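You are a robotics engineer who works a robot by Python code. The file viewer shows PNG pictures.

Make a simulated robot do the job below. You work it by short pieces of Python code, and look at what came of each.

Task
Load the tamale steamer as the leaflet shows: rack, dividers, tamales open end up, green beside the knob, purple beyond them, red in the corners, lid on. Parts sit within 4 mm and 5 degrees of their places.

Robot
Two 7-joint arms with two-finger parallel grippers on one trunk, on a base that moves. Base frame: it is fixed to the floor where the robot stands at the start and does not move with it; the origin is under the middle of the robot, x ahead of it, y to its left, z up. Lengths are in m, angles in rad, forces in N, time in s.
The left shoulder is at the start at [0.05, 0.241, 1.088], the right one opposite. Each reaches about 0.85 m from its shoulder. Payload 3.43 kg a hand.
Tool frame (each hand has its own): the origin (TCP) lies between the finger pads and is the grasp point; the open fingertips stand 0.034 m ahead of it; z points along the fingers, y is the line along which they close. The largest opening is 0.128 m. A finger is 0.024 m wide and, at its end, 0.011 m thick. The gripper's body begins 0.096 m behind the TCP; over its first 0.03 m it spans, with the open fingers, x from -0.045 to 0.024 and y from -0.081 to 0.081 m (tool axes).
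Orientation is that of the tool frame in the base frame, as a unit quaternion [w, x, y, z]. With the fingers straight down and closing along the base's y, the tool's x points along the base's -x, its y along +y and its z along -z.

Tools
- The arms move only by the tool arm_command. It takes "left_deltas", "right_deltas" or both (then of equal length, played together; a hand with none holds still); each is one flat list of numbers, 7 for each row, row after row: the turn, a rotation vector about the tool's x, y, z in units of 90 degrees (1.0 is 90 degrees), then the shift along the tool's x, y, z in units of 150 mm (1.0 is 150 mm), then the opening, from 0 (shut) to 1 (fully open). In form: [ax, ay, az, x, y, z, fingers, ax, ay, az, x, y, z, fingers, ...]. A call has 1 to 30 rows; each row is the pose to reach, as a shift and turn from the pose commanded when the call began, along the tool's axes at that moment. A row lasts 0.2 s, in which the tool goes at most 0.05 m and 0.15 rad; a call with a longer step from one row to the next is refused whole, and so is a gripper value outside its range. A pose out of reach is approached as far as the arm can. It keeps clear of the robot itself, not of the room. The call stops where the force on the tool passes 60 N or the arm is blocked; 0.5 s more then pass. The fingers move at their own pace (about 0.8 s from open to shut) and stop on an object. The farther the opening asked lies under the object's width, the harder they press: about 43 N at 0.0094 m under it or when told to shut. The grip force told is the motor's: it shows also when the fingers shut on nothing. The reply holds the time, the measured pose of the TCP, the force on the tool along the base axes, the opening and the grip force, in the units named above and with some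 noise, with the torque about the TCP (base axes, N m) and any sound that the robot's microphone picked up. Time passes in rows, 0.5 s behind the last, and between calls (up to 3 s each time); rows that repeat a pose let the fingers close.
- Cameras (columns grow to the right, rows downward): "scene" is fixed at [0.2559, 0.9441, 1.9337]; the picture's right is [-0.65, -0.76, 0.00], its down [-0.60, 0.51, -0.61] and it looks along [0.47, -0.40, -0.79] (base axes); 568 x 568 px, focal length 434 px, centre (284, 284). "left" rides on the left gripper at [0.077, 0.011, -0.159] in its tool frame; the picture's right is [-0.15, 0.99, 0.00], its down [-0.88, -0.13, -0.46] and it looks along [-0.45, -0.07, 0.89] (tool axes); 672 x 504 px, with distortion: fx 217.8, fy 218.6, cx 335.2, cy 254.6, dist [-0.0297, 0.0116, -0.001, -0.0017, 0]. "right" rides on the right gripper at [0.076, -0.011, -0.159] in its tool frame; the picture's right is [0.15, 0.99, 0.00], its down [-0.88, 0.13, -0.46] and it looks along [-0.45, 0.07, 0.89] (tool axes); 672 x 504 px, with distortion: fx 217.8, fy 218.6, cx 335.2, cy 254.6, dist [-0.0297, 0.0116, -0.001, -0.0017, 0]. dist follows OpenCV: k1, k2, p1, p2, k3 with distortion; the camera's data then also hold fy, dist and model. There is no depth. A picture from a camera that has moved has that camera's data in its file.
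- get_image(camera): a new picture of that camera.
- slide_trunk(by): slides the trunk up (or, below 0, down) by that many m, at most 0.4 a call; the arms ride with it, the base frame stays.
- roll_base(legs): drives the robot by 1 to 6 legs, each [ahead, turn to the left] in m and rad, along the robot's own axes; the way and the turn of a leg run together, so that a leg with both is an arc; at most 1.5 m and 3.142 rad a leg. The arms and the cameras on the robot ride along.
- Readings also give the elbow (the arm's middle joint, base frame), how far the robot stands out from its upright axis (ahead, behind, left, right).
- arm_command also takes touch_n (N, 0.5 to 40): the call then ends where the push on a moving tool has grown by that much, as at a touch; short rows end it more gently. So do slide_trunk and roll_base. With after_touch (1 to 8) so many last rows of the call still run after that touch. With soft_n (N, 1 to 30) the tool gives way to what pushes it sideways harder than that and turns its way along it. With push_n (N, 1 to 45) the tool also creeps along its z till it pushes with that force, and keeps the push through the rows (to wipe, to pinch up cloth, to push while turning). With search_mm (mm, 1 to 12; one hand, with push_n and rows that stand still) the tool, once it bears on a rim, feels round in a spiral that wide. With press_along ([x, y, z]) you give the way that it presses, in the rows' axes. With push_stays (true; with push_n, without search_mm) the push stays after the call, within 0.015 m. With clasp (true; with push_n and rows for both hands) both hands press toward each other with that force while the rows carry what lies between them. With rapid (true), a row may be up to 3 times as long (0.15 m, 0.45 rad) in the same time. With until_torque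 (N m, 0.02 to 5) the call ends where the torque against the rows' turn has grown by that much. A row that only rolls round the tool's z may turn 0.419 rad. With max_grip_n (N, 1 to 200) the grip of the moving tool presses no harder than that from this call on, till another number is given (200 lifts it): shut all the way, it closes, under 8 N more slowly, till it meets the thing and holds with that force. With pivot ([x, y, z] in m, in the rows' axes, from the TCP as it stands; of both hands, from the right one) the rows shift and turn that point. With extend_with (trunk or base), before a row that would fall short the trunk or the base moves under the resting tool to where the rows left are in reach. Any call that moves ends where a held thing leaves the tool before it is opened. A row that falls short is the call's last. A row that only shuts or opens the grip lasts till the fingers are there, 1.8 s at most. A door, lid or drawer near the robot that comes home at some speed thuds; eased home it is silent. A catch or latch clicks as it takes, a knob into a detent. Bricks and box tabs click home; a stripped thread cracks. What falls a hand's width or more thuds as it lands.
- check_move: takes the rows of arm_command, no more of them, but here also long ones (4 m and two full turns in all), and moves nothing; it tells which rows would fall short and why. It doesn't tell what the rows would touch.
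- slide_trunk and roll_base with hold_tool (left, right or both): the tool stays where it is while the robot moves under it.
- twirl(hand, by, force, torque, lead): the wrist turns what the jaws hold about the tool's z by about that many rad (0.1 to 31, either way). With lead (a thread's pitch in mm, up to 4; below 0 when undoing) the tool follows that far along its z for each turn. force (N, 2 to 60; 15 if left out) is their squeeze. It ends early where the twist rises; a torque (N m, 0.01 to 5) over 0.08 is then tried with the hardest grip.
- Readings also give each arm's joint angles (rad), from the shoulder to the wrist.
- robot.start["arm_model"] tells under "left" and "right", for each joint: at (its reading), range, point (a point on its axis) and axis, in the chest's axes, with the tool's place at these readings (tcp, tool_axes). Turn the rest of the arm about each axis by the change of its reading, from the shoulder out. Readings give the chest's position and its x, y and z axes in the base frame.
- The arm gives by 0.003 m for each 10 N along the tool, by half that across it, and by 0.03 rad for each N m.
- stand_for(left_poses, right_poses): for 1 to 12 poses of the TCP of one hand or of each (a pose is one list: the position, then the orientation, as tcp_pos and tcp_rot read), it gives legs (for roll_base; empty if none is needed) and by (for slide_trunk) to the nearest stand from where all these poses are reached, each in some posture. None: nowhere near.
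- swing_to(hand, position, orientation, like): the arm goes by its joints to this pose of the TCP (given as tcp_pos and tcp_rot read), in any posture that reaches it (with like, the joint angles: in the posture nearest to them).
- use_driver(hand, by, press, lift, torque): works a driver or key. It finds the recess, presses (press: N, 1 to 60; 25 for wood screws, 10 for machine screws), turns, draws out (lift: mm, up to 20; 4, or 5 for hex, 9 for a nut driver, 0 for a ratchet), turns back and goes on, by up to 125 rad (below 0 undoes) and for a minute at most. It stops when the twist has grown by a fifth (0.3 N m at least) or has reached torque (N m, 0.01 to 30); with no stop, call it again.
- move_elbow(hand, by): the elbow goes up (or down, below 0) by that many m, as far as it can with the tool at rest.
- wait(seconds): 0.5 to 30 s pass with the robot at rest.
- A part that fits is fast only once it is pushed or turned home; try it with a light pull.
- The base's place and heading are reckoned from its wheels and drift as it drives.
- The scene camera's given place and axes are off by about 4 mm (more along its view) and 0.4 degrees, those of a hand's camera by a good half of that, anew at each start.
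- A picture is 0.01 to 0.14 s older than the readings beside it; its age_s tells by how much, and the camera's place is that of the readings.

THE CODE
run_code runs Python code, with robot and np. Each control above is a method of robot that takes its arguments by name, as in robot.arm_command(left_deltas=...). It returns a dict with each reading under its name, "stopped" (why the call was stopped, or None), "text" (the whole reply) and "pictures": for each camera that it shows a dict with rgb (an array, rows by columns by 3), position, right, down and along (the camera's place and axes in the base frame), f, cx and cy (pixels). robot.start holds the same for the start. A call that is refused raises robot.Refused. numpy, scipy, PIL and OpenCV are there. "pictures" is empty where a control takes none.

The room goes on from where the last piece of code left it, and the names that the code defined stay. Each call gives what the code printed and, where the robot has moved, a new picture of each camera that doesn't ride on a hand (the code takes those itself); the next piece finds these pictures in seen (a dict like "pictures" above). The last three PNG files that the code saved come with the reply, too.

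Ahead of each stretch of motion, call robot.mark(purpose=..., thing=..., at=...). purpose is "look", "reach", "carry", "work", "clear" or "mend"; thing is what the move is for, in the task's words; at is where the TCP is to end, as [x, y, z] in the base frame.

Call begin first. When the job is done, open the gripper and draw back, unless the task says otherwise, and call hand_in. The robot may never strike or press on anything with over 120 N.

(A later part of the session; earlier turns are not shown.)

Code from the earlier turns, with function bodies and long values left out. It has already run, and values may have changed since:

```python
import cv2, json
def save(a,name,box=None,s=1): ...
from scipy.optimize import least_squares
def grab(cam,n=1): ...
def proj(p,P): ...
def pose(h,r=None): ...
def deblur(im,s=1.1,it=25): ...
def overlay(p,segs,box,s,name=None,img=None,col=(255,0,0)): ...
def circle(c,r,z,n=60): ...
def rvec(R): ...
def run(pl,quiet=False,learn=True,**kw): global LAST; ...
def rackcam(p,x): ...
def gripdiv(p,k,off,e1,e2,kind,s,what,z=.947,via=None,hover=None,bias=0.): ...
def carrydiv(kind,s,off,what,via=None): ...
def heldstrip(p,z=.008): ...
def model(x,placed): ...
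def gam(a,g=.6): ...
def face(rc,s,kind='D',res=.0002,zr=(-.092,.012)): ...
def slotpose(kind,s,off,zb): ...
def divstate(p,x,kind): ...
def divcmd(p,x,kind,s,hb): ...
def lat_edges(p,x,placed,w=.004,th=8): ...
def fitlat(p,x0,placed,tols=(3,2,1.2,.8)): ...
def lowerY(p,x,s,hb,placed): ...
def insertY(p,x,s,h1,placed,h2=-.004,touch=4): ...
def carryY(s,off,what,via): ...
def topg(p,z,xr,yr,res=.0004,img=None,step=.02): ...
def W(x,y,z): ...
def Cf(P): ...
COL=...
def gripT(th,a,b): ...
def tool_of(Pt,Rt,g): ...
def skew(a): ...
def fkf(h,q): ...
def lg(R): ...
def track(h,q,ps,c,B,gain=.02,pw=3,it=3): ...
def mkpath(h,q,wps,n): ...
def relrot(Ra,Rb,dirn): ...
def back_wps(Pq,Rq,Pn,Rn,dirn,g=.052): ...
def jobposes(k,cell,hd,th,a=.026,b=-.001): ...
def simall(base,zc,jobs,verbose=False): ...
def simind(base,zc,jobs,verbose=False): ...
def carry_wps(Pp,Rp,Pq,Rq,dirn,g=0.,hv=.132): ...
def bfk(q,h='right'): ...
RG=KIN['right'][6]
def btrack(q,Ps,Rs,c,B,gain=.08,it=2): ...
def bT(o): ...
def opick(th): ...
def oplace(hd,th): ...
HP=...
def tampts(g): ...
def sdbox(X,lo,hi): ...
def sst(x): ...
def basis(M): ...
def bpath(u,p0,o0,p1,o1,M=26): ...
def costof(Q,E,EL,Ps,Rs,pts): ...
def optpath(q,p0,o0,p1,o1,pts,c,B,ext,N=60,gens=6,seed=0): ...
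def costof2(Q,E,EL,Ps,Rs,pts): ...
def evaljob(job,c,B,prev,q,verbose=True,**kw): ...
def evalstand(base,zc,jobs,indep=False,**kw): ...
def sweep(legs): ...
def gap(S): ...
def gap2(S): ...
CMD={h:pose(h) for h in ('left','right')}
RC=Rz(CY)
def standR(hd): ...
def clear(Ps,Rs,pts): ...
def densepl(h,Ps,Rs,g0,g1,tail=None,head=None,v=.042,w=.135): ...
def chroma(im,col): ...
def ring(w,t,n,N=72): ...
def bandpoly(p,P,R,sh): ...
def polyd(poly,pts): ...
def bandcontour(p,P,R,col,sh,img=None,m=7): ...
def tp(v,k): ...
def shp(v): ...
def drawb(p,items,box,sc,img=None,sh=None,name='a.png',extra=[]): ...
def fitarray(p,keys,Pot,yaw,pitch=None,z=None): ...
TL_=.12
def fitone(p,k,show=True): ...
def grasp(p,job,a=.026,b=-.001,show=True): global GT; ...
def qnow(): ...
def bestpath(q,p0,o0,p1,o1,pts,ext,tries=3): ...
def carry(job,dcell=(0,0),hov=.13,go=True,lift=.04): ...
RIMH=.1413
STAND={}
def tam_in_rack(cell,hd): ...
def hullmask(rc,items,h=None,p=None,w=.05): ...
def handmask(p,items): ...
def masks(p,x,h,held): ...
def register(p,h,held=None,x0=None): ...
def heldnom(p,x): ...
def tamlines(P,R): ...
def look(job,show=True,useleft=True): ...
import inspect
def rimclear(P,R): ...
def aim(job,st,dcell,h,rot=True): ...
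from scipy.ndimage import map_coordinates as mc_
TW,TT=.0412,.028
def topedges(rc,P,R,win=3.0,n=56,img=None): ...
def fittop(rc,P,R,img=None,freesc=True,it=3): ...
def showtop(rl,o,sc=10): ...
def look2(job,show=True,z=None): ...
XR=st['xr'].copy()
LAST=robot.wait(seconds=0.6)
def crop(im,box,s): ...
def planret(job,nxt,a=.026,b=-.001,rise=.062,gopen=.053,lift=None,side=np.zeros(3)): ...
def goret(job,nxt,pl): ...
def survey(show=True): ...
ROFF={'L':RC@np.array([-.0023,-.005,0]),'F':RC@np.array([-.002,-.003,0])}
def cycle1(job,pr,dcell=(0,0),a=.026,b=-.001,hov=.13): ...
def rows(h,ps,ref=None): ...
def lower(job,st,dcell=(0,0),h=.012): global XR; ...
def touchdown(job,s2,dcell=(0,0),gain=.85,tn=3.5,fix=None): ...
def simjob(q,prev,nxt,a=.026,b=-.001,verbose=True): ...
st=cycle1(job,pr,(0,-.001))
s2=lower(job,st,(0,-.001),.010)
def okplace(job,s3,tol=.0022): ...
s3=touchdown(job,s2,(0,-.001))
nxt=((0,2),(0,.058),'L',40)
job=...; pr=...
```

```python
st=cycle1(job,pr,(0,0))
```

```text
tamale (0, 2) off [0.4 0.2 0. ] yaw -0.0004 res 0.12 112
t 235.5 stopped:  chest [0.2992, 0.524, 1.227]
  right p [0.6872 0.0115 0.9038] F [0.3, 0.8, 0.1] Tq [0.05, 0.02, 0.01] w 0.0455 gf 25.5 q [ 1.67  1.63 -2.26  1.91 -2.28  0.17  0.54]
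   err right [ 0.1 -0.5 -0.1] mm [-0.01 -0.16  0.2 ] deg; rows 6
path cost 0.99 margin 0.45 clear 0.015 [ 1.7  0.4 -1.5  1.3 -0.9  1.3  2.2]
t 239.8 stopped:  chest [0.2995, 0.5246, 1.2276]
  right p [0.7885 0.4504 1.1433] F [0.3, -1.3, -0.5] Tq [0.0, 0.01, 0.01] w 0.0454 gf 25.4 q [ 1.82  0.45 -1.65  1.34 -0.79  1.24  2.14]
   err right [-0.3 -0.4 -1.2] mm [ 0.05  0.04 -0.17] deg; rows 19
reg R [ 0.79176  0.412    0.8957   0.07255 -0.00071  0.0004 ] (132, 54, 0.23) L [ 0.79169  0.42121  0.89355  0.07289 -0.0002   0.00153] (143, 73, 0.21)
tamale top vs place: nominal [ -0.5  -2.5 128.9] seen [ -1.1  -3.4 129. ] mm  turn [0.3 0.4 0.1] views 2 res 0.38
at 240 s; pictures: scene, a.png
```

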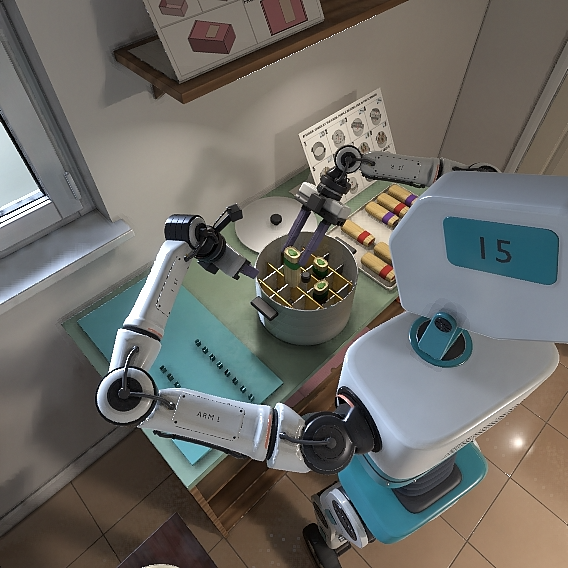

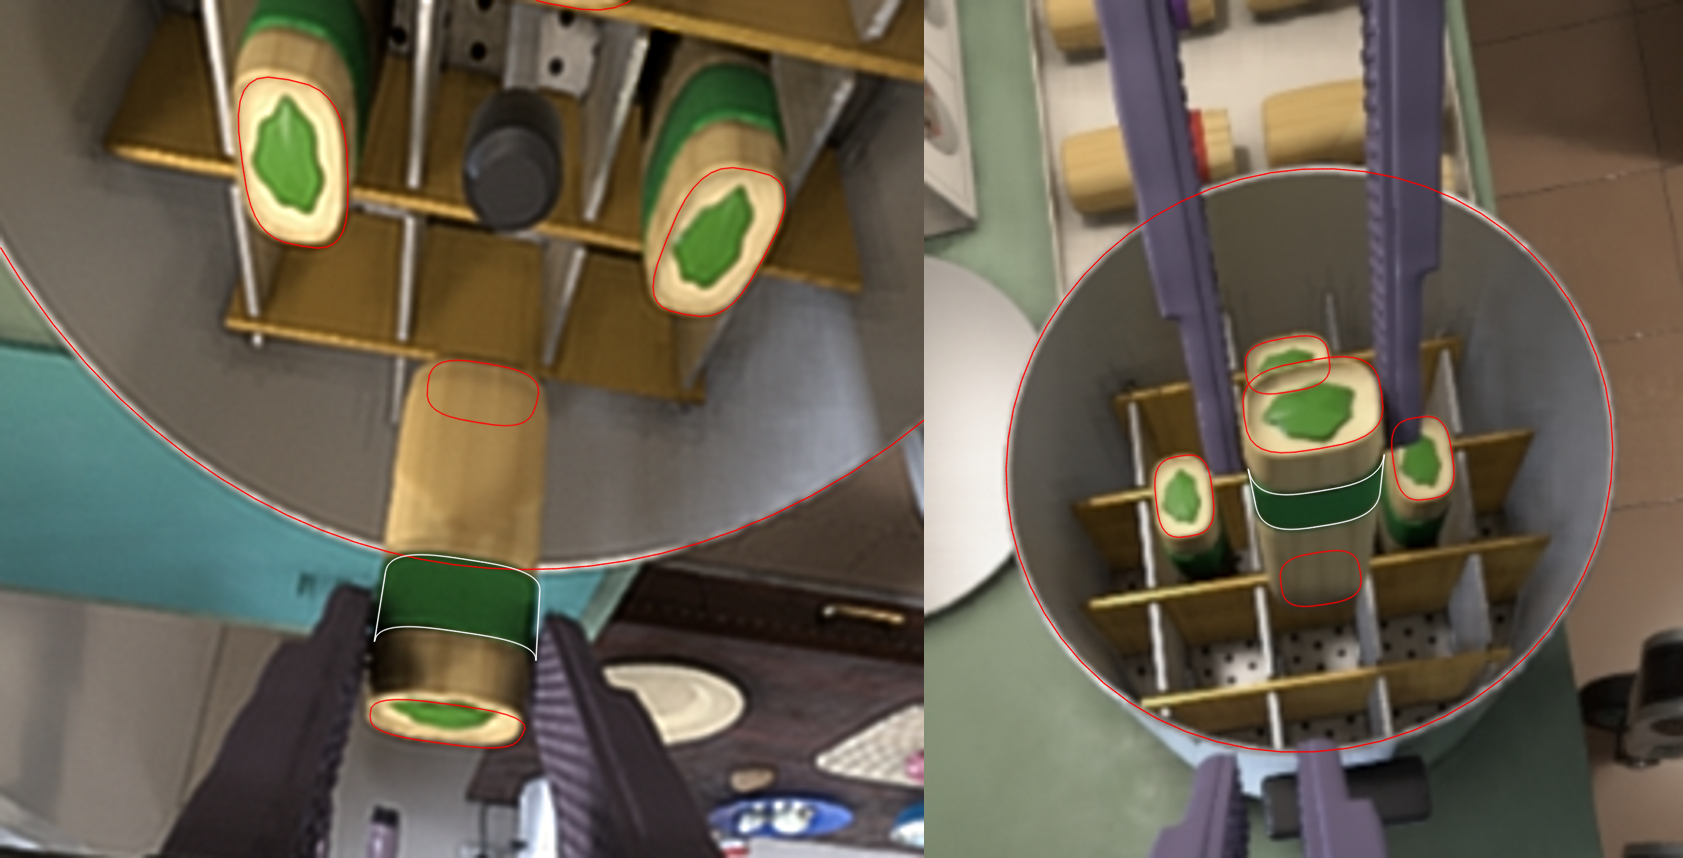

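```python
st['P'][:2]=.5*(st['P'][:2]+st['P0'][:2])
s2=lower(job,st,(0,0),.017)
```

```text
t 241.4 stopped:  chest [0.2994, 0.5247, 1.2276]
  right p [0.7887 0.4548 1.0311] F [-0.5, 0.0, -0.6] Tq [-0.03, -0.03, -0.02] w 0.0454 gf 25.3 q [ 1.64  0.46 -1.72  1.4  -0.89  1.06  2.07]
   err right [-0.5  1.3 -1. ] mm [-0.04 -0.03  0.21] deg; rows 6
L [ 0.7917  0.4212  0.8939  0.0734 -0.0011  0.0014] (139, 53, 0.21) nominal [-0.1  1.8 15.8] top seen [-0.2  1.9 15.8] turn nom [-0.3 -0.4  0.1] yaw seen -0.3 sc 0.5 n 54 res 0.20
at 241 s; pictures: scene, a.png
```

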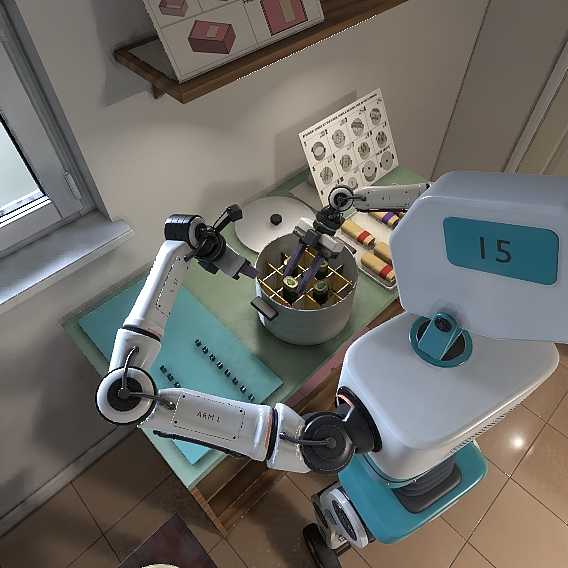

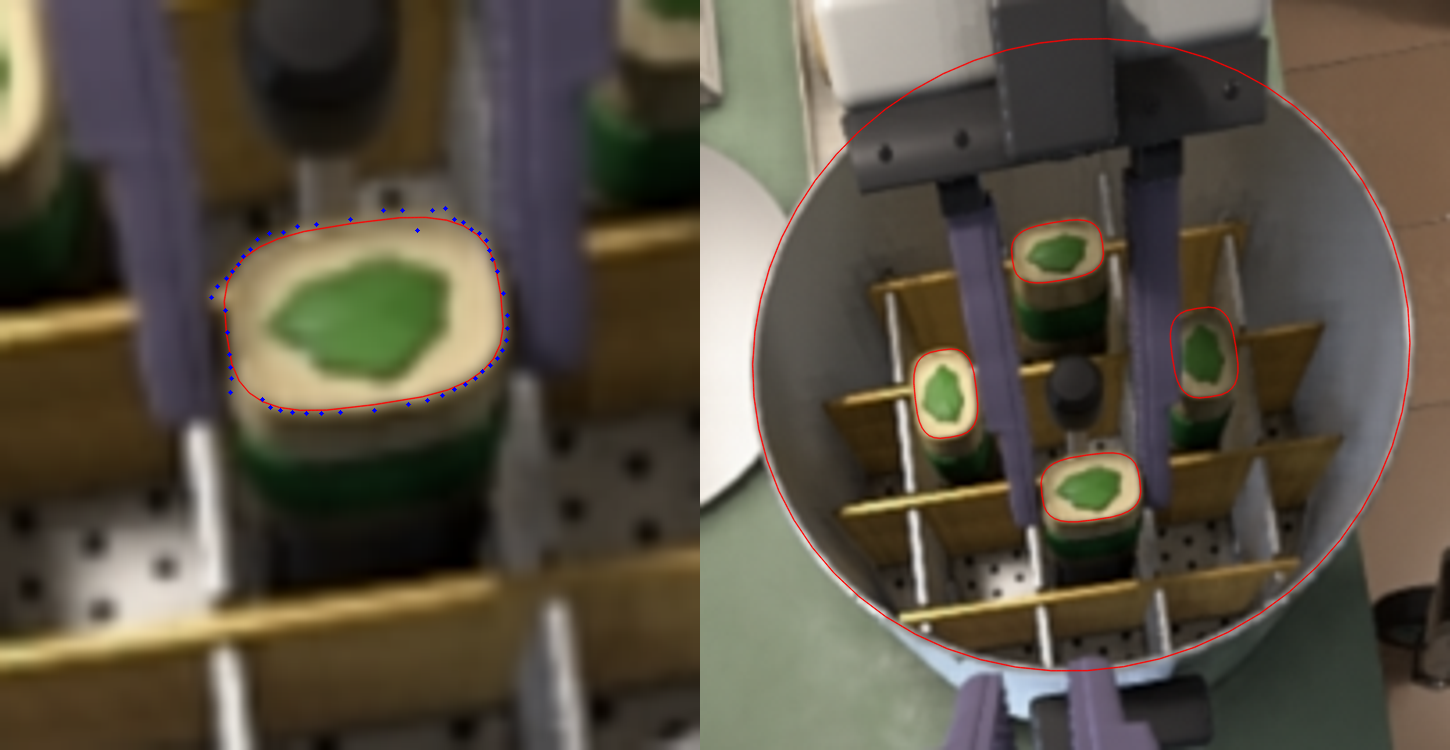

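```python
s3=touchdown(job,s2,(.0003,0))
```

```text
t 243.3 stopped: stopped in row 7 (right hand): the force on the tool changed by as much as was asked; the  chest [0.2991, 0.5246, 1.2275]
  right p [0.7907 0.4516 1.0168] F [-1.6, 0.2, -0.2] Tq [0.0, 0.26, 0.09] w 0.0454 gf 25.2 q [ 1.61  0.45 -1.73  1.38 -0.9   1.05  2.04]
   err right [ 1.  -0.4  0. ] mm [-0.11  0.53  0.33] deg; rows 8
L [ 0.7917  0.4211  0.8939  0.0736 -0.001   0.0014] (139, 51, 0.2) nominal [1.1 0.3 1.5] top seen [0.5 0.6 1.5] turn nom [-0.2  0.2  0.3] yaw seen -4.2 sc 0.1 n 52 res 0.20
at 243 s; pictures: scene, a.png
```

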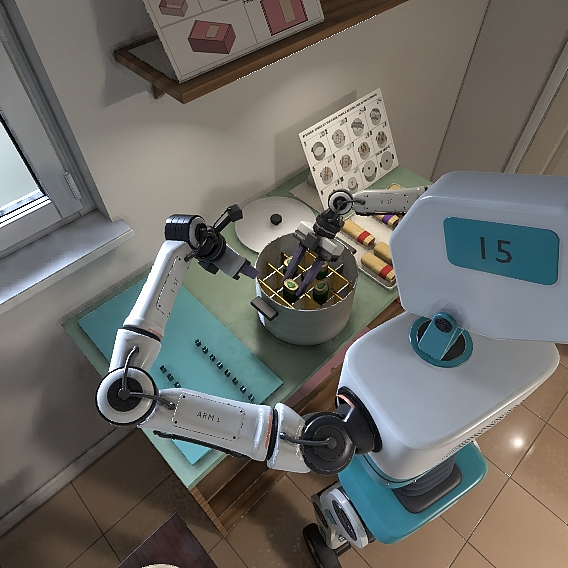

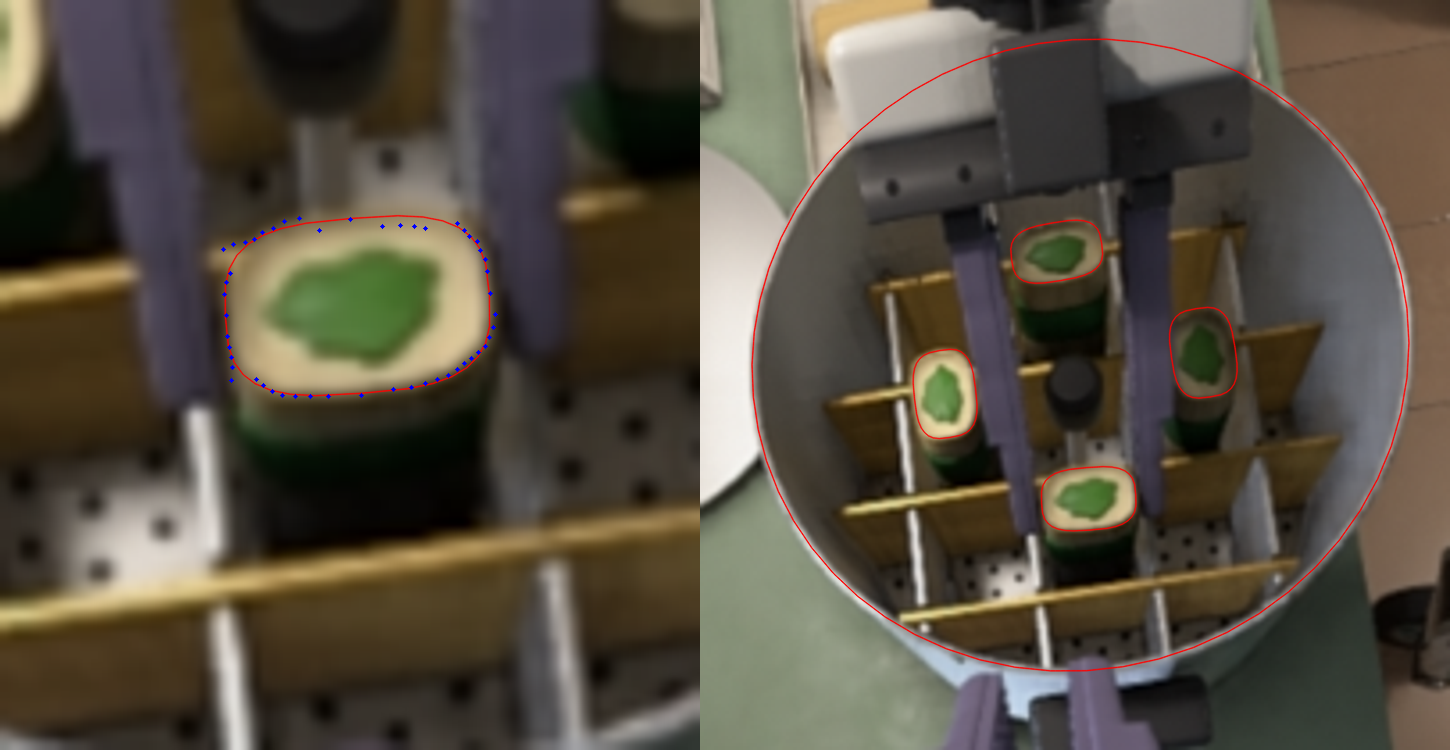

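```python
P,R=CMD['right'];dxy=RC@np.array([-.001,0,0])
run({'right':[(P+dxy+[0,0,-z],R,0) for z in (.001,.0025,.004,.0055)]},learn=False,touch_n=4);s3=look2(job)
q0=qnow();qq=simjob(q0,job,((1,1),(.058,.058),'F',40))[0]
for th in (42,44,46,48):
    _,r1,r2=simjob(qq,((1,1),(.058,.058),'F',40),((0,0),(-.058,.058),'L',th));print('   pick q',np.round(r1[2][-1],2))
for th in (42,44,46):
    _,r1,r2=simjob(q0,job,((0,0),(-.058,.058),'L',th));print('   pick q',np.round(r1[2][-1],2))
print(RG.T)
```

```text
t 244.7 stopped: stopped in row 4 (right hand): the force on the tool changed by as much as was asked; the  chest [0.2992, 0.5247, 1.2275]
  right p [0.7903 0.4533 1.017 ] F [-0.3, -0.5, 0.6] Tq [0.0, 0.05, 0.01] w 0.0454 gf 25.1 q [ 1.61  0.46 -1.73  1.39 -0.9   1.05  2.04]
   err right [ 0.2  1.3 -0.3] mm [0.16 0.34 0.17] deg; rows 4
L [ 0.7918  0.4211  0.8938  0.0735 -0.001   0.0013] (142, 52, 0.2) nominal [ 1.6  0.2 -1.3] top seen [ 0.5 -1.3 -1.3] turn nom [-0.   0.   0.1] yaw seen -3.6 sc 0.4 n 51 res 0.21
((1, 1), (0.058, 0.058), 'F', 40) ret 0.79 m 0.41 | carry 1.07 m 0.56 cl 0.015 | body at pick 0.038 [ 1.8  0.2 -1.9  1.8 -2.2  1.1 -1.6]
((0, 0), (-0.058, 0.058), 'L', 42) ret 3.16 m 0.00 | carry 1.45 m 0.12 cl 0.015 | body at pick 0.096 [ 1.3  0.6 -1.3  1.7 -1.3  1.2  2.3]
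   pick q [ 0.88  1.49 -1.52  2.27 -2.86  0.6   1.26]
((0, 0), (-0.058, 0.058), 'L', 44) ret 1.91 m 0.02 | carry 1.20 m 0.18 cl 0.015 | body at pick 0.096 [ 1.3  0.6 -1.3  1.7 -1.2  1.2  2.2]
   pick q [ 0.97  1.49 -1.58  2.26 -2.85  0.62  1.19]
((0, 0), (-0.058, 0.058), 'L', 46) ret 1.49 m 0.12 | carry 1.16 m 0.19 cl 0.015 | body at pick 0.096 [ 1.3  0.6 -1.4  1.7 -1.1  1.1  2.2]
   pick q [ 1.02  1.48 -1.6   2.26 -2.74  0.65  1.11]
((0, 0), (-0.058, 0.058), 'L', 48) ret 1.21 m 0.19 | carry 1.11 m 0.20 cl 0.015 | body at pick 0.097 [ 1.3  0.6 -1.4  1.7 -1.1  1.1  2.1]
   pick q [ 1.07  1.47 -1.62  2.25 -2.65  0.68  1.04]
((0, 0), (-0.058, 0.058), 'L', 42) ret 3.10 m 0.00 | carry 1.44 m 0.12 cl 0.015 | body at pick 0.096 [ 1.3  0.6 -1.3  1.7 -1.2  1.2  2.3]
   pick q [ 0.96  1.49 -1.61  2.27 -2.86  0.6   1.28]
((0, 0), (-0.058, 0.058), 'L', 44) ret 1.76 m 0.01 | carry 1.20 m 0.18 cl 0.015 | body at pick 0.096 [ 1.3  0.6 -1.4  1.7 -1.2  1.1  2.2]
   pick q [ 1.11  1.49 -1.72  2.26 -2.86  0.62  1.21]
((0, 0), (-0.058, 0.058), 'L', 46) ret 1.33 m 0.11 | carry 1.16 m 0.19 cl 0.015 | body at pick 0.096 [ 1.4  0.6 -1.4  1.7 -1.1  1.1  2.2]
   pick q [ 1.12  1.48 -1.7   2.26 -2.75  0.64  1.13]
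[[-1.15192 -0.40143 -2.56563  0.03491 -2.86234 -2.00713 -3.00197]
 [ 2.96706  2.56563  2.56563  2.51327  2.86234  2.00713  3.00197]]
at 245 s; pictures: scene, a.png
```

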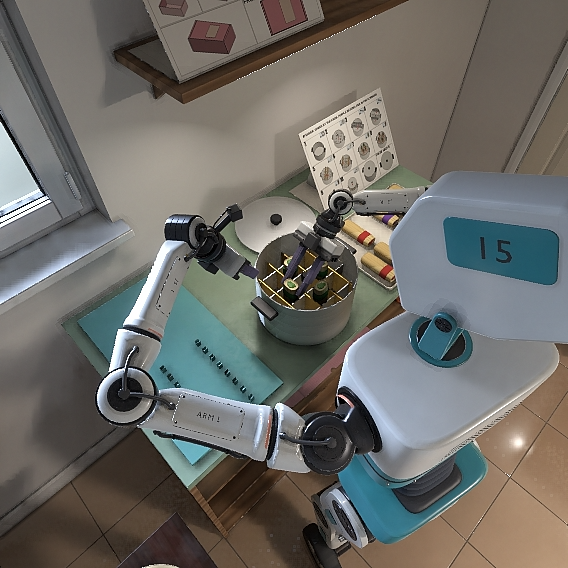

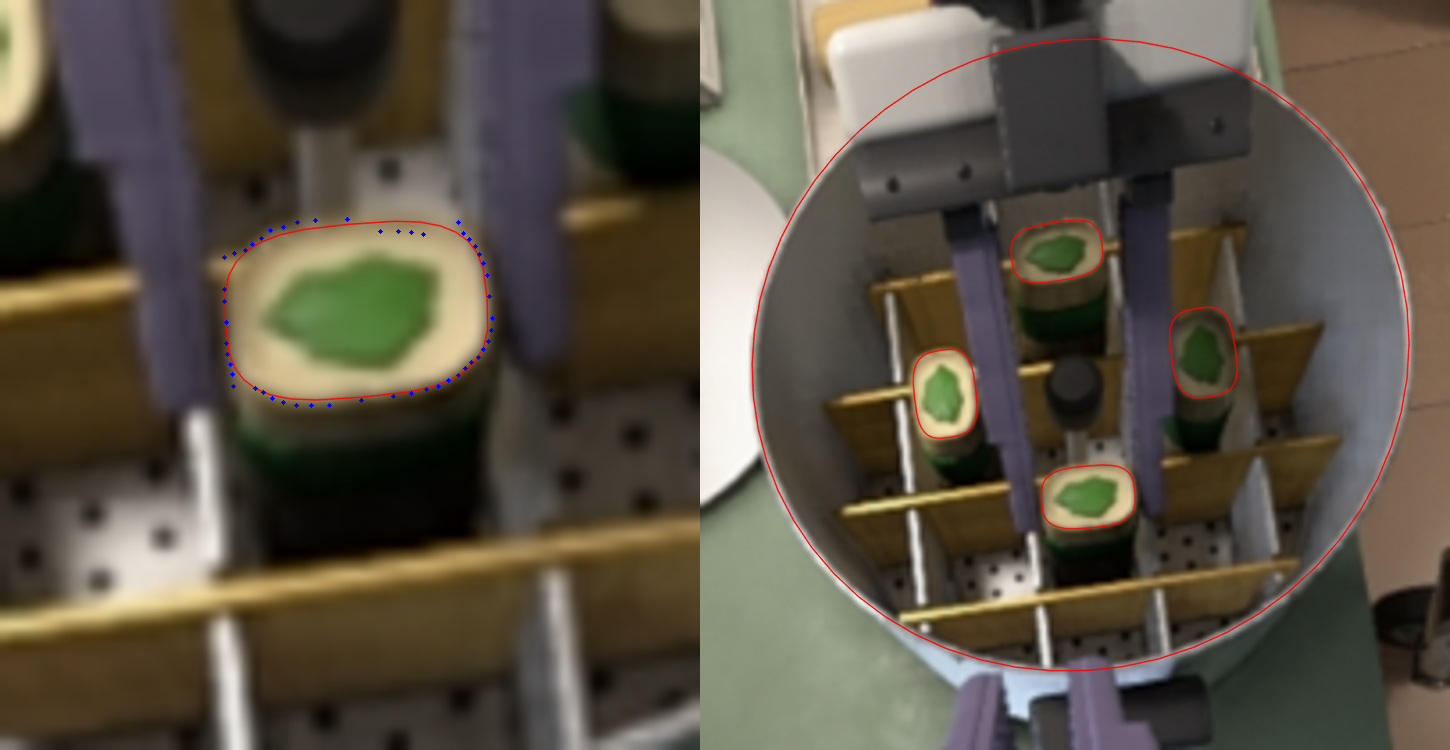

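```python
sc=grab('scene',12);Pl,Rl=pose('left')
al=np.array([-.45,-.07,.89]);rt=np.array([-.15,.99,0]);dn=np.array([-.88,-.13,-.46]);cc=np.array([.077,.011,-.159])
def boxl(C): return [C[[0,1,3,2,0]],C[[4,5,7,6,4]]]+[C[[i,i+4]] for i in range(4)]
C1=np.array([cc+rt*a+dn*b+al*c for c in (0,-.023) for b in (-.021,.021) for a in (-.021,.021)])
C2=np.array([[x,y,z] for x in (-.045,.024) for y in (-.081,.081) for z in (-.096,-.126)])
ex=[l@Rl.T+Pl for l in boxl(C1)+boxl(C2)]+[np.array([[.105,.04,-.14],[.105,-.02,-.14],[.105,-.02,-.18],[.105,.04,-.18],[.105,.04,-.14]])@Rl.T+Pl]
a=overlay(sc,ex,(190,190,270,290),9);b=overlay(sc,[],(190,190,270,290),9);save(np.hstack([a,b]),'a.png')
save(grab('left',3)['rgb'],'l.png',(150,0,672,260),2.6)
```

```text
at 245 s; pictures: a.png, l.png
```

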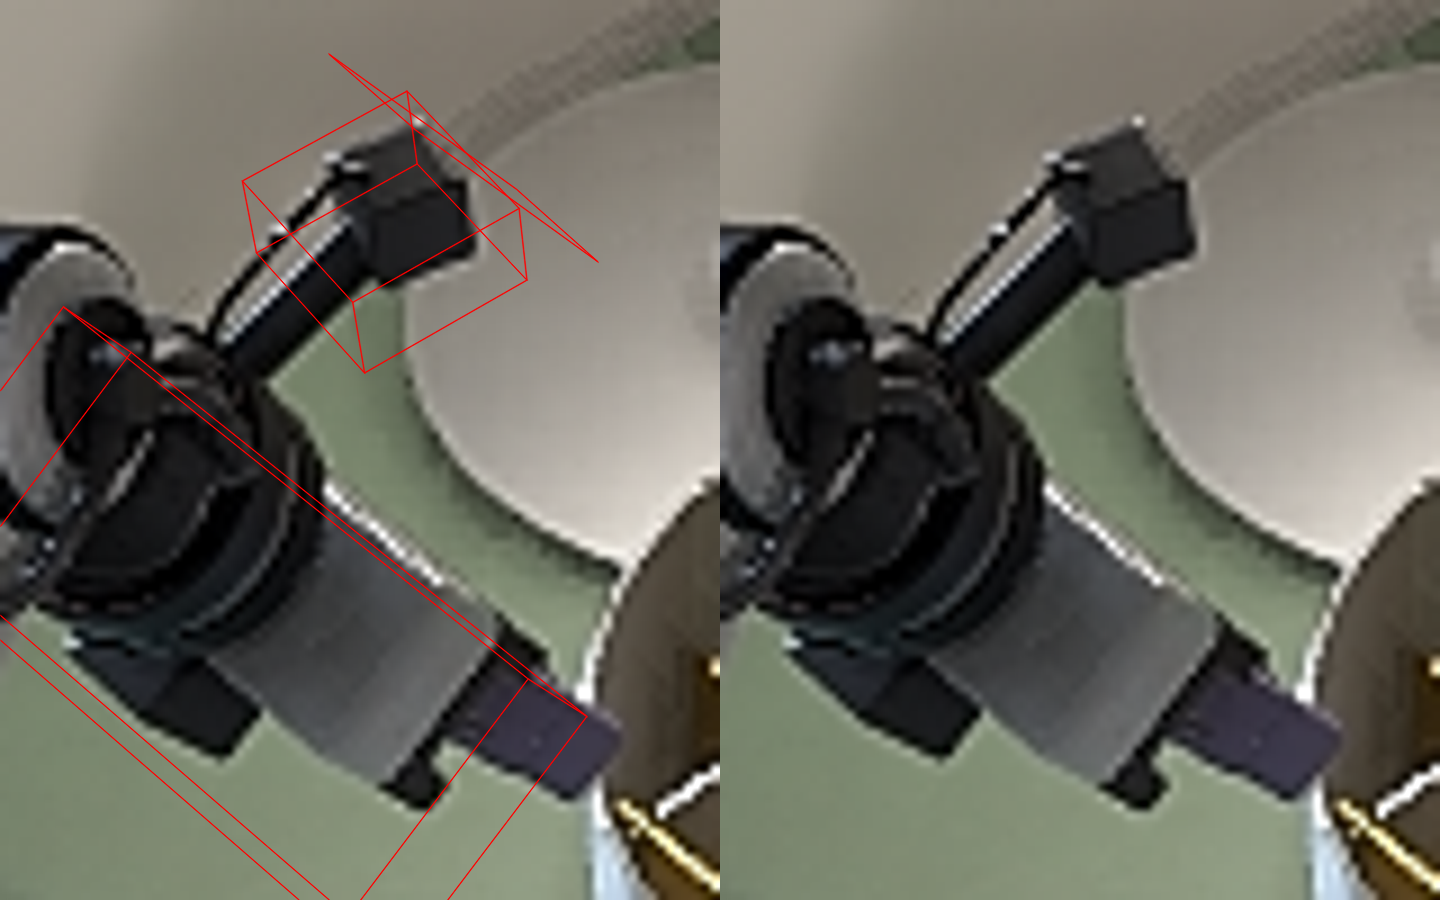

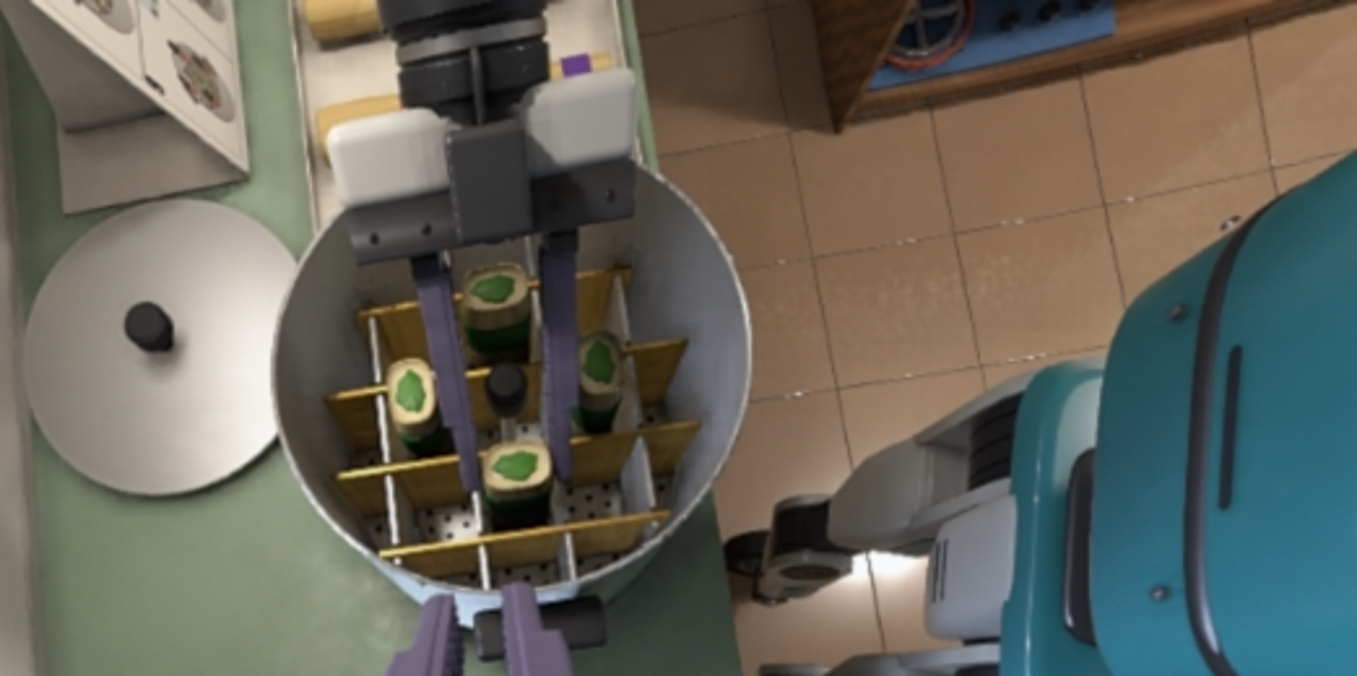

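```python
HP[24:28]=[[.096,-.032,-.146],[.096,-.032,-.19],[.096,.012,-.146],[.096,.012,-.19]]
HP2=np.array([a+(b-a)*t for i,a in enumerate(HP) for b in HP[:i] if np.linalg.norm(a-b)<.085 and (max(a[2],b[2])<-.09 or (min(a[2],b[2])>-.09 and a[1]*b[1]>0)) for t in (.33,.67)]+list(HP))
import textwrap
exec(inspect.getsource(look2).replace("pr=grab('right',1)","pr=grab('right',5)"))
def survey(show=True):
    global SVP
    p=grab('left',6);xl,il=register(p,'left',None);rl=rackcam(p,xl);SVP=rl;ex=[circle((0,0),.1377,RIMH)];out={}
    print('L',np.round(xl[[0,1,2,3,5,6]],4),il)
    for c_,h_ in STAND.items():
        Pw,Rw=tam_in_rack(c_,h_);o=fittop(rl,Pw,Rw);out[c_]=o;ex+=tamlines(o[0],o[1])[:1]
        print(c_,'off',np.round((o[0]-Pw)[:2]*1000,1),'yaw %.1f'%np.degrees(rvec(o[1]@Rw.T)[2]),'sc %.1f n %d res %.2f'%(o[2]*1000,o[3],o[4]))
    if show: save(overlay(rl,ex,(240,40,450,250),4.5),'l.png')
    return out
nxt=((1,1),(.058,.058),'F',40)
pl=planret(job,nxt,gopen=.053)
if pl: goret(job,nxt,pl);job=nxt;sv=survey();pr=grab('right',6);fitone(pr,job[0])
```

```text
path cost 0.78 margin 0.41 clear 0.016 dense 0.014 rows 18 [ 1.3  1.2 -1.7  1.8 -2.3  0.5  0.7]
opened to 0.0533 [-0.2, 0.9, 0.3]
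t 250.1 stopped:  chest [0.3, 0.5235, 1.2291]
  right p [0.826  0.0886 0.948 ] F [-0.1, 0.3, -0.8] Tq [0.0, 0.01, 0.0] w 0.0533 gf 0.1 q [ 1.5   1.21 -1.9   1.78 -2.37  0.44  0.87]
   err right [-1.   0.  -1.9] mm [-0.09  0.05 -0.07] deg; rows 21
L [0.7916 0.421  0.8932 0.0725 0.     0.0023] (241, 87, 0.21)
(0, -0.058) off [-0.4 -0.1] yaw 0.8 sc 0.5 n 53 res 0.23
(-0.058, 0) off [0.4 0.7] yaw -0.6 sc 0.2 n 51 res 0.12
(0.058, 0) off [1.3 0.1] yaw 0.4 sc 0.4 n 53 res 0.12
(0, 0.058) off [ 1.1 -0.4] yaw -4.9 sc 0.4 n 50 res 0.19
tamale (1, 1) off [-1.6 -1.   0. ] yaw 0.0008 res 0.19 114
at 250 s; pictures: scene, l.png, r.png
```

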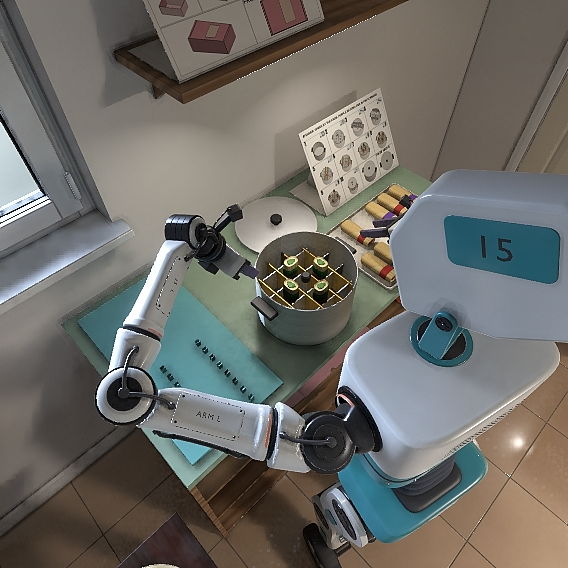

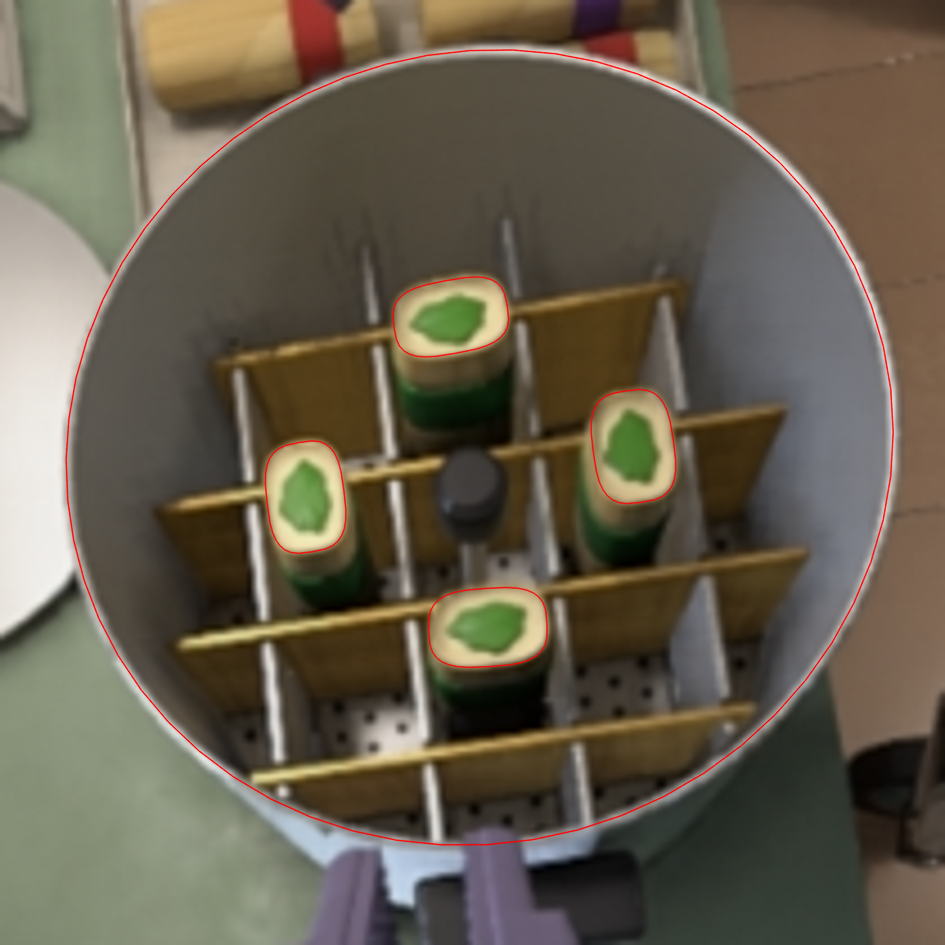

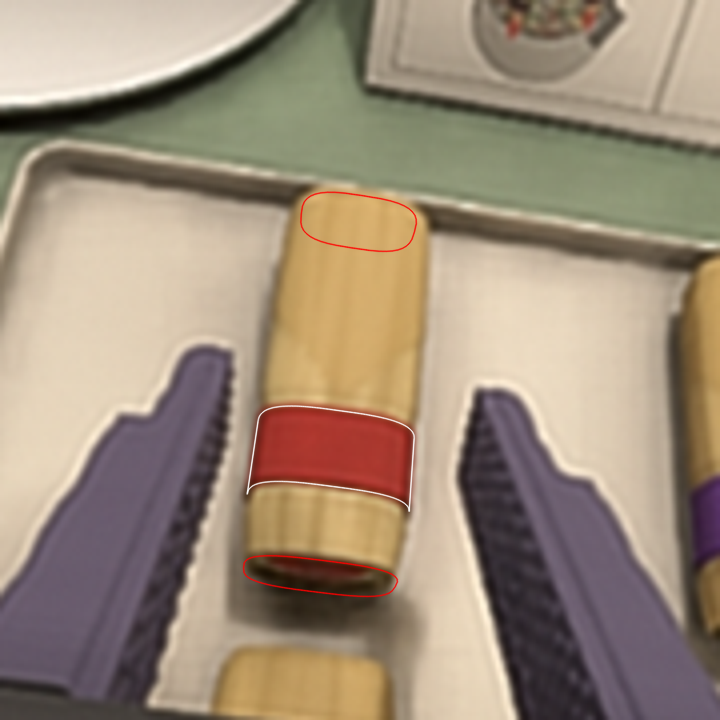

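```python
def rect(rl,cell,hd,z=TL_,img=None,S=10,half=.03):
    Pw,Rw=tam_in_rack(cell,hd);n=int(half*2000*S);a=(np.arange(n)+.5)/n*2*half-half
    A,B_=np.meshgrid(a,a);Q=np.array([cell[0],cell[1],z])+A[...,None]*Rw[:,1]+B_[...,None]*Rw[:,2]
    uv=proj(rl,Q.reshape(-1,3)).reshape(n,n,2).astype(np.float32)
    return cv2.remap(np.float32(rl['rgb'] if img is None else img),uv[...,0],uv[...,1],cv2.INTER_CUBIC)
img=deblur(SVP['rgb'],it=6);ims=[]
for c_,h_ in STAND.items():
    im=np.uint8(np.clip(rect(SVP,c_,h_,img=img,S=8),0,255));n=im.shape[0]
    rg=ring(TW,TT,3.1,64);cv2.polylines(im,[np.int32((rg*8000+n/2)*16)],True,(255,0,0),1,cv2.LINE_AA,4);ims.append(im)
save(np.vstack([np.hstack(ims[:2]),np.hstack(ims[2:])]),'a.png')
def blob(rl,cell,hd,col,z=TL_):
    im=rect(rl,cell,hd,z,S=5);R_,G_,B_=[np.maximum(im[...,i],1) for i in range(3)]
    s={'green':np.log(G_/R_),'red':np.log(R_/G_),'purple':np.log(B_/G_)}[col]
    n=s.shape[0];yy,xx=np.mgrid[:n,:n];c0=n//2
    return s
for c_,h_ in STAND.items():
    s=blob(SVP,c_,h_,'green');n=len(s);th_=.5*(np.median(s[n//2-15:n//2+15,n//2-25:n//2+25])+np.percentile(s[n//2-70:n//2+70,n//2-100:n//2+100],15))
    nl,lab=cv2.connectedComponents(np.uint8(s>th_));m=cv2.moments(np.uint8(lab==lab[n//2,n//2]))
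    print(c_,'area %.0f cen %.2f %.2f ang %.1f'%(m['m00']/25,(m['m10']/m['m00']-n/2+.5)/5,(m['m01']/m['m00']-n/2+.5)/5,np.degrees(.5*np.arctan2(2*m['mu11'],m['mu20']-m['mu02']))))
```

```text
(0, -0.058) area 301 cen -0.52 -1.35 ang 0.4
(-0.058, 0) area 294 cen -1.57 -0.69 ang 1.3
(0.058, 0) area 342 cen -1.15 -0.96 ang 0.8
(0, 0.058) area 303 cen 0.11 0.22 ang 0.5
at 250 s; pictures: a.png
```

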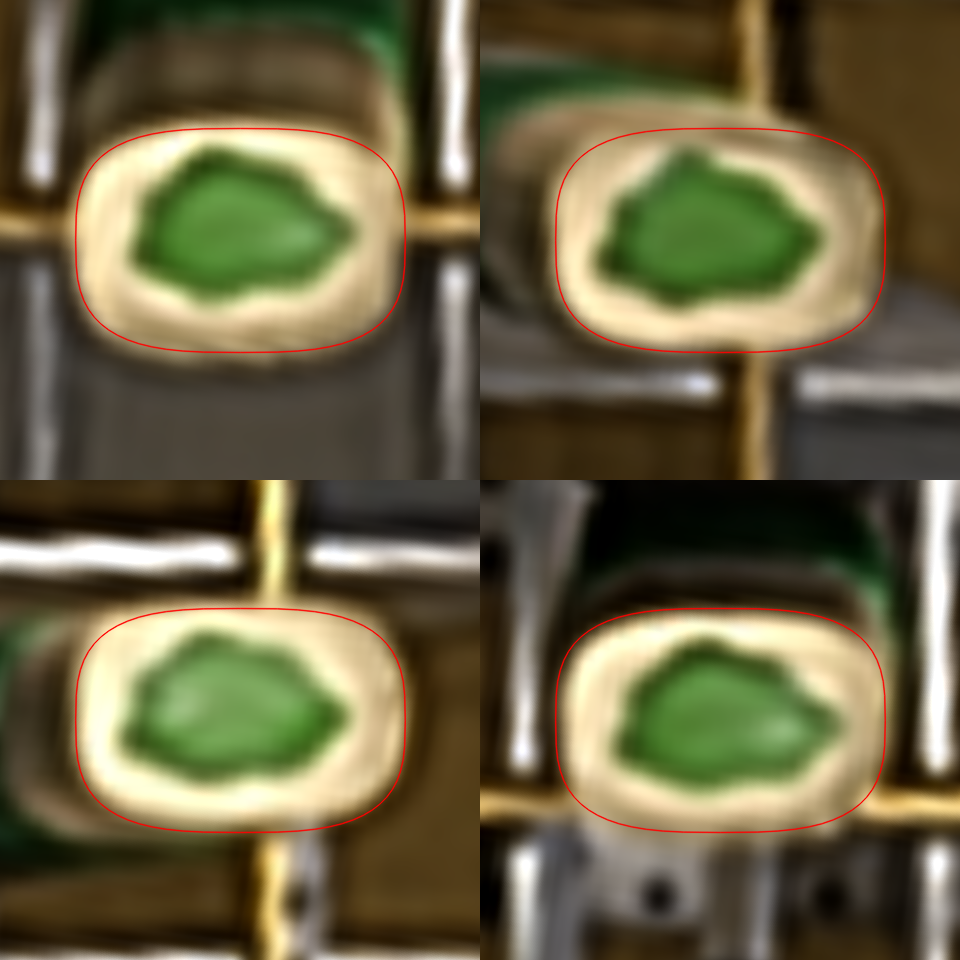

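```python
def blobfit(rl,cell,hd,col,z):
    s=blob(rl,cell,hd,col,z);n=len(s);hi=np.median(s[n//2-15:n//2+15,n//2-25:n//2+25])
    rg=ring(.035,.0235,3.1,40)*5000+n/2;lo=np.median(mc_(s,[rg[:,1],rg[:,0]],order=1))
    nl,lab=cv2.connectedComponents(np.uint8(s>.5*(hi+lo)));m=cv2.moments(np.uint8(lab==lab[n//2,n//2]))
    Rw=tam_in_rack(cell,hd)[1];u=np.array([m['m10']/m['m00']-n/2+.5,m['m01']/m['m00']-n/2+.5])/5000
    return ((u[0]-BU[0])*Rw[:,1]+(u[1]-BU[1])*Rw[:,2])[:2],np.degrees(.5*np.arctan2(2*m['mu11'],m['mu20']-m['mu02'])),m['m00']/25
BU=np.zeros(2)
def fb(v):
    global BU
    BU=v[1:];return np.concatenate([blobfit(SVP,c_,h_,'green',TL_-v[0])[0]-(sv[c_][0][:2]-c_) for c_,h_ in list(STAND.items())[:3]])
s=least_squares(fb,[.002,0,0],diff_step=None,jac=lambda v:np.array([(fb(v+e)-fb(v-e))/.002 for e in np.eye(3)*.001]).T,max_nfev=6);BD=s.x[0];BU=s.x[1:];print(s.x*1000,np.round(fb(s.x)*1000,2))
for c_,h_ in STAND.items(): b_=blobfit(SVP,c_,h_,'green',TL_-BD);print(c_,np.round(b_[0]*1000,1),np.round(b_[1:],1))
SCOL={c_:'green' for c_ in STAND}
def look2(job,show=True,z=None):
    k,cell,hd,th=job;pr=grab('right',5);pl_=grab('left',4)
    P0,R0=heldnom(pr,XR);xl,il=register(pl_,'left',(P0,R0));rl=rackcam(pl_,xl)
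    Pw,Rw=tam_in_rack(cell,hd);P00=P0.copy()
    if z is not None: P00[2]=z
    o=fittop(rl,P00,R0);b_=blobfit(rl,cell,hd,COL[k],P00[2]-BD)
    print('L',np.round(xl[[0,1,2,3,5,6]],4),il,'nominal',np.round((P0-Pw)*1000,1),'turn nom',np.round(np.degrees(rvec(R0@Rw.T)),1))
    print('  ring',np.round((o[0]-Pw)[:2]*1000,1),'yaw %.1f'%np.degrees(rvec(o[1]@Rw.T)[2]),'n %d res %.2f'%(o[3],o[4]),' filling',np.round(b_[0]*1000,1),'ang %.1f area %.0f'%b_[1:])
    Pm=o[0].copy()
    if 240<b_[2]<400 and np.linalg.norm(b_[0]-(o[0]-Pw)[:2])<.003: Pm[:2]=.4*o[0][:2]+.6*(Pw[:2]+b_[0])
    if show:
        ex=tamlines(Pm,R0)[:1]+[circle((0,0),.1377,RIMH)]
        for c_,h_ in STAND.items(): ex+=tamlines(*tam_in_rack(c_,h_))[:1]
        a=showtop(rl,o,10);b=overlay(rl,ex,(240,40,450,250),750/210);save(np.hstack([a[:750],b[:750]]),'a.png')
    return dict(P=Pm,R=R0,Rs=o[1],xr=XR,xl=xl,pl=pl_,rl=rl,P0=P0,R0=R0,pr=pr)
def survey(show=True):
    global SVP
    p=grab('left',6);xl,il=register(p,'left',None);rl=rackcam(p,xl);SVP=rl;ex=[circle((0,0),.1377,RIMH)];out={}
    print('L',np.round(xl[[0,1,2,3,5,6]],4),il)
    for c_,h_ in STAND.items():
        Pw,Rw=tam_in_rack(c_,h_);o=fittop(rl,Pw,Rw);out[c_]=o;ex+=tamlines(Pw,Rw)[:1]
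        col='purple' if max(map(abs,c_))>.1 else 'red' if min(map(abs,c_))>.01 else 'green';b_=blobfit(rl,c_,h_,col,TL_-BD)
        print(col,c_,'ring',np.round((o[0]-Pw)[:2]*1000,1),'yaw %.1f'%np.degrees(rvec(o[1]@Rw.T)[2]),' filling',np.round(b_[0]*1000,1),'ang %.1f area %.0f'%b_[1:])
    if show: save(overlay(rl,ex,(240,40,450,250),4.5),'l.png')
    return out
ROFF['F']=RC@np.array([-.005,0,0]);ROFF['L']=RC@np.array([-.0015,-.003,0])
st=cycle1(job,pr,(0,.002))
```

```text
[ 1.66411 -0.0664  -0.00211] [-0.19  0.16 -0.05 -0.15 -0.1  -0.03]
(0, -0.058) [-0.5  0.1] [  0.3 298.1]
(-0.058, 0) [0.3 0.5] [  1.4 293.1]
(0.058, 0) [1.2 0.1] [  0.8 330.4]
(0, 0.058) [ 0.1 -0.9] [  0.5 300.2]
tamale (1, 1) off [-1.6 -1.   0. ] yaw 0.0008 res 0.19 114
t 252.0 stopped:  chest [0.2999, 0.5235, 1.229]
  right p [0.8276 0.0898 0.9042] F [-0.4, -0.3, 0.5] Tq [0.01, 0.03, -0.03] w 0.0454 gf 17.8 q [ 1.34  1.16 -1.83  1.7  -2.54  0.38  0.99]
   err right [ 0.6  1.  -0.7] mm [-0.02  0.23 -0.07] deg; rows 6
path cost 1.07 margin 0.47 clear 0.015 [ 2.   0.2 -1.8  1.8 -1.8  1.2 -1.7]
t 257.6 stopped:  chest [0.2995, 0.5239, 1.2277]
  right p [0.821  0.4809 1.1448] F [-0.5, 0.8, -1.1] Tq [0.02, 0.02, -0.01] w 0.0453 gf 24.8 q [ 2.22  0.15 -1.95  1.75 -1.69  1.05 -1.7 ]
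   err right [-0.  -0.3  0.3] mm [-0.01  0.08  0.06] deg; rows 26
reg R [0.7869  0.41883 0.89484 0.06988 0.00161 0.00129] (112, 64, 0.21) L [ 0.7921   0.42133  0.89402  0.07447 -0.00121  0.00045] (91, 42, 0.2)
tamale top vs place: nominal [ -0.6   2.8 129.4] seen [  0.9   2.9 129.9] mm  turn [0.1 0.3 0.2] views 1 res 0.34
at 258 s; pictures: scene, a.png
```

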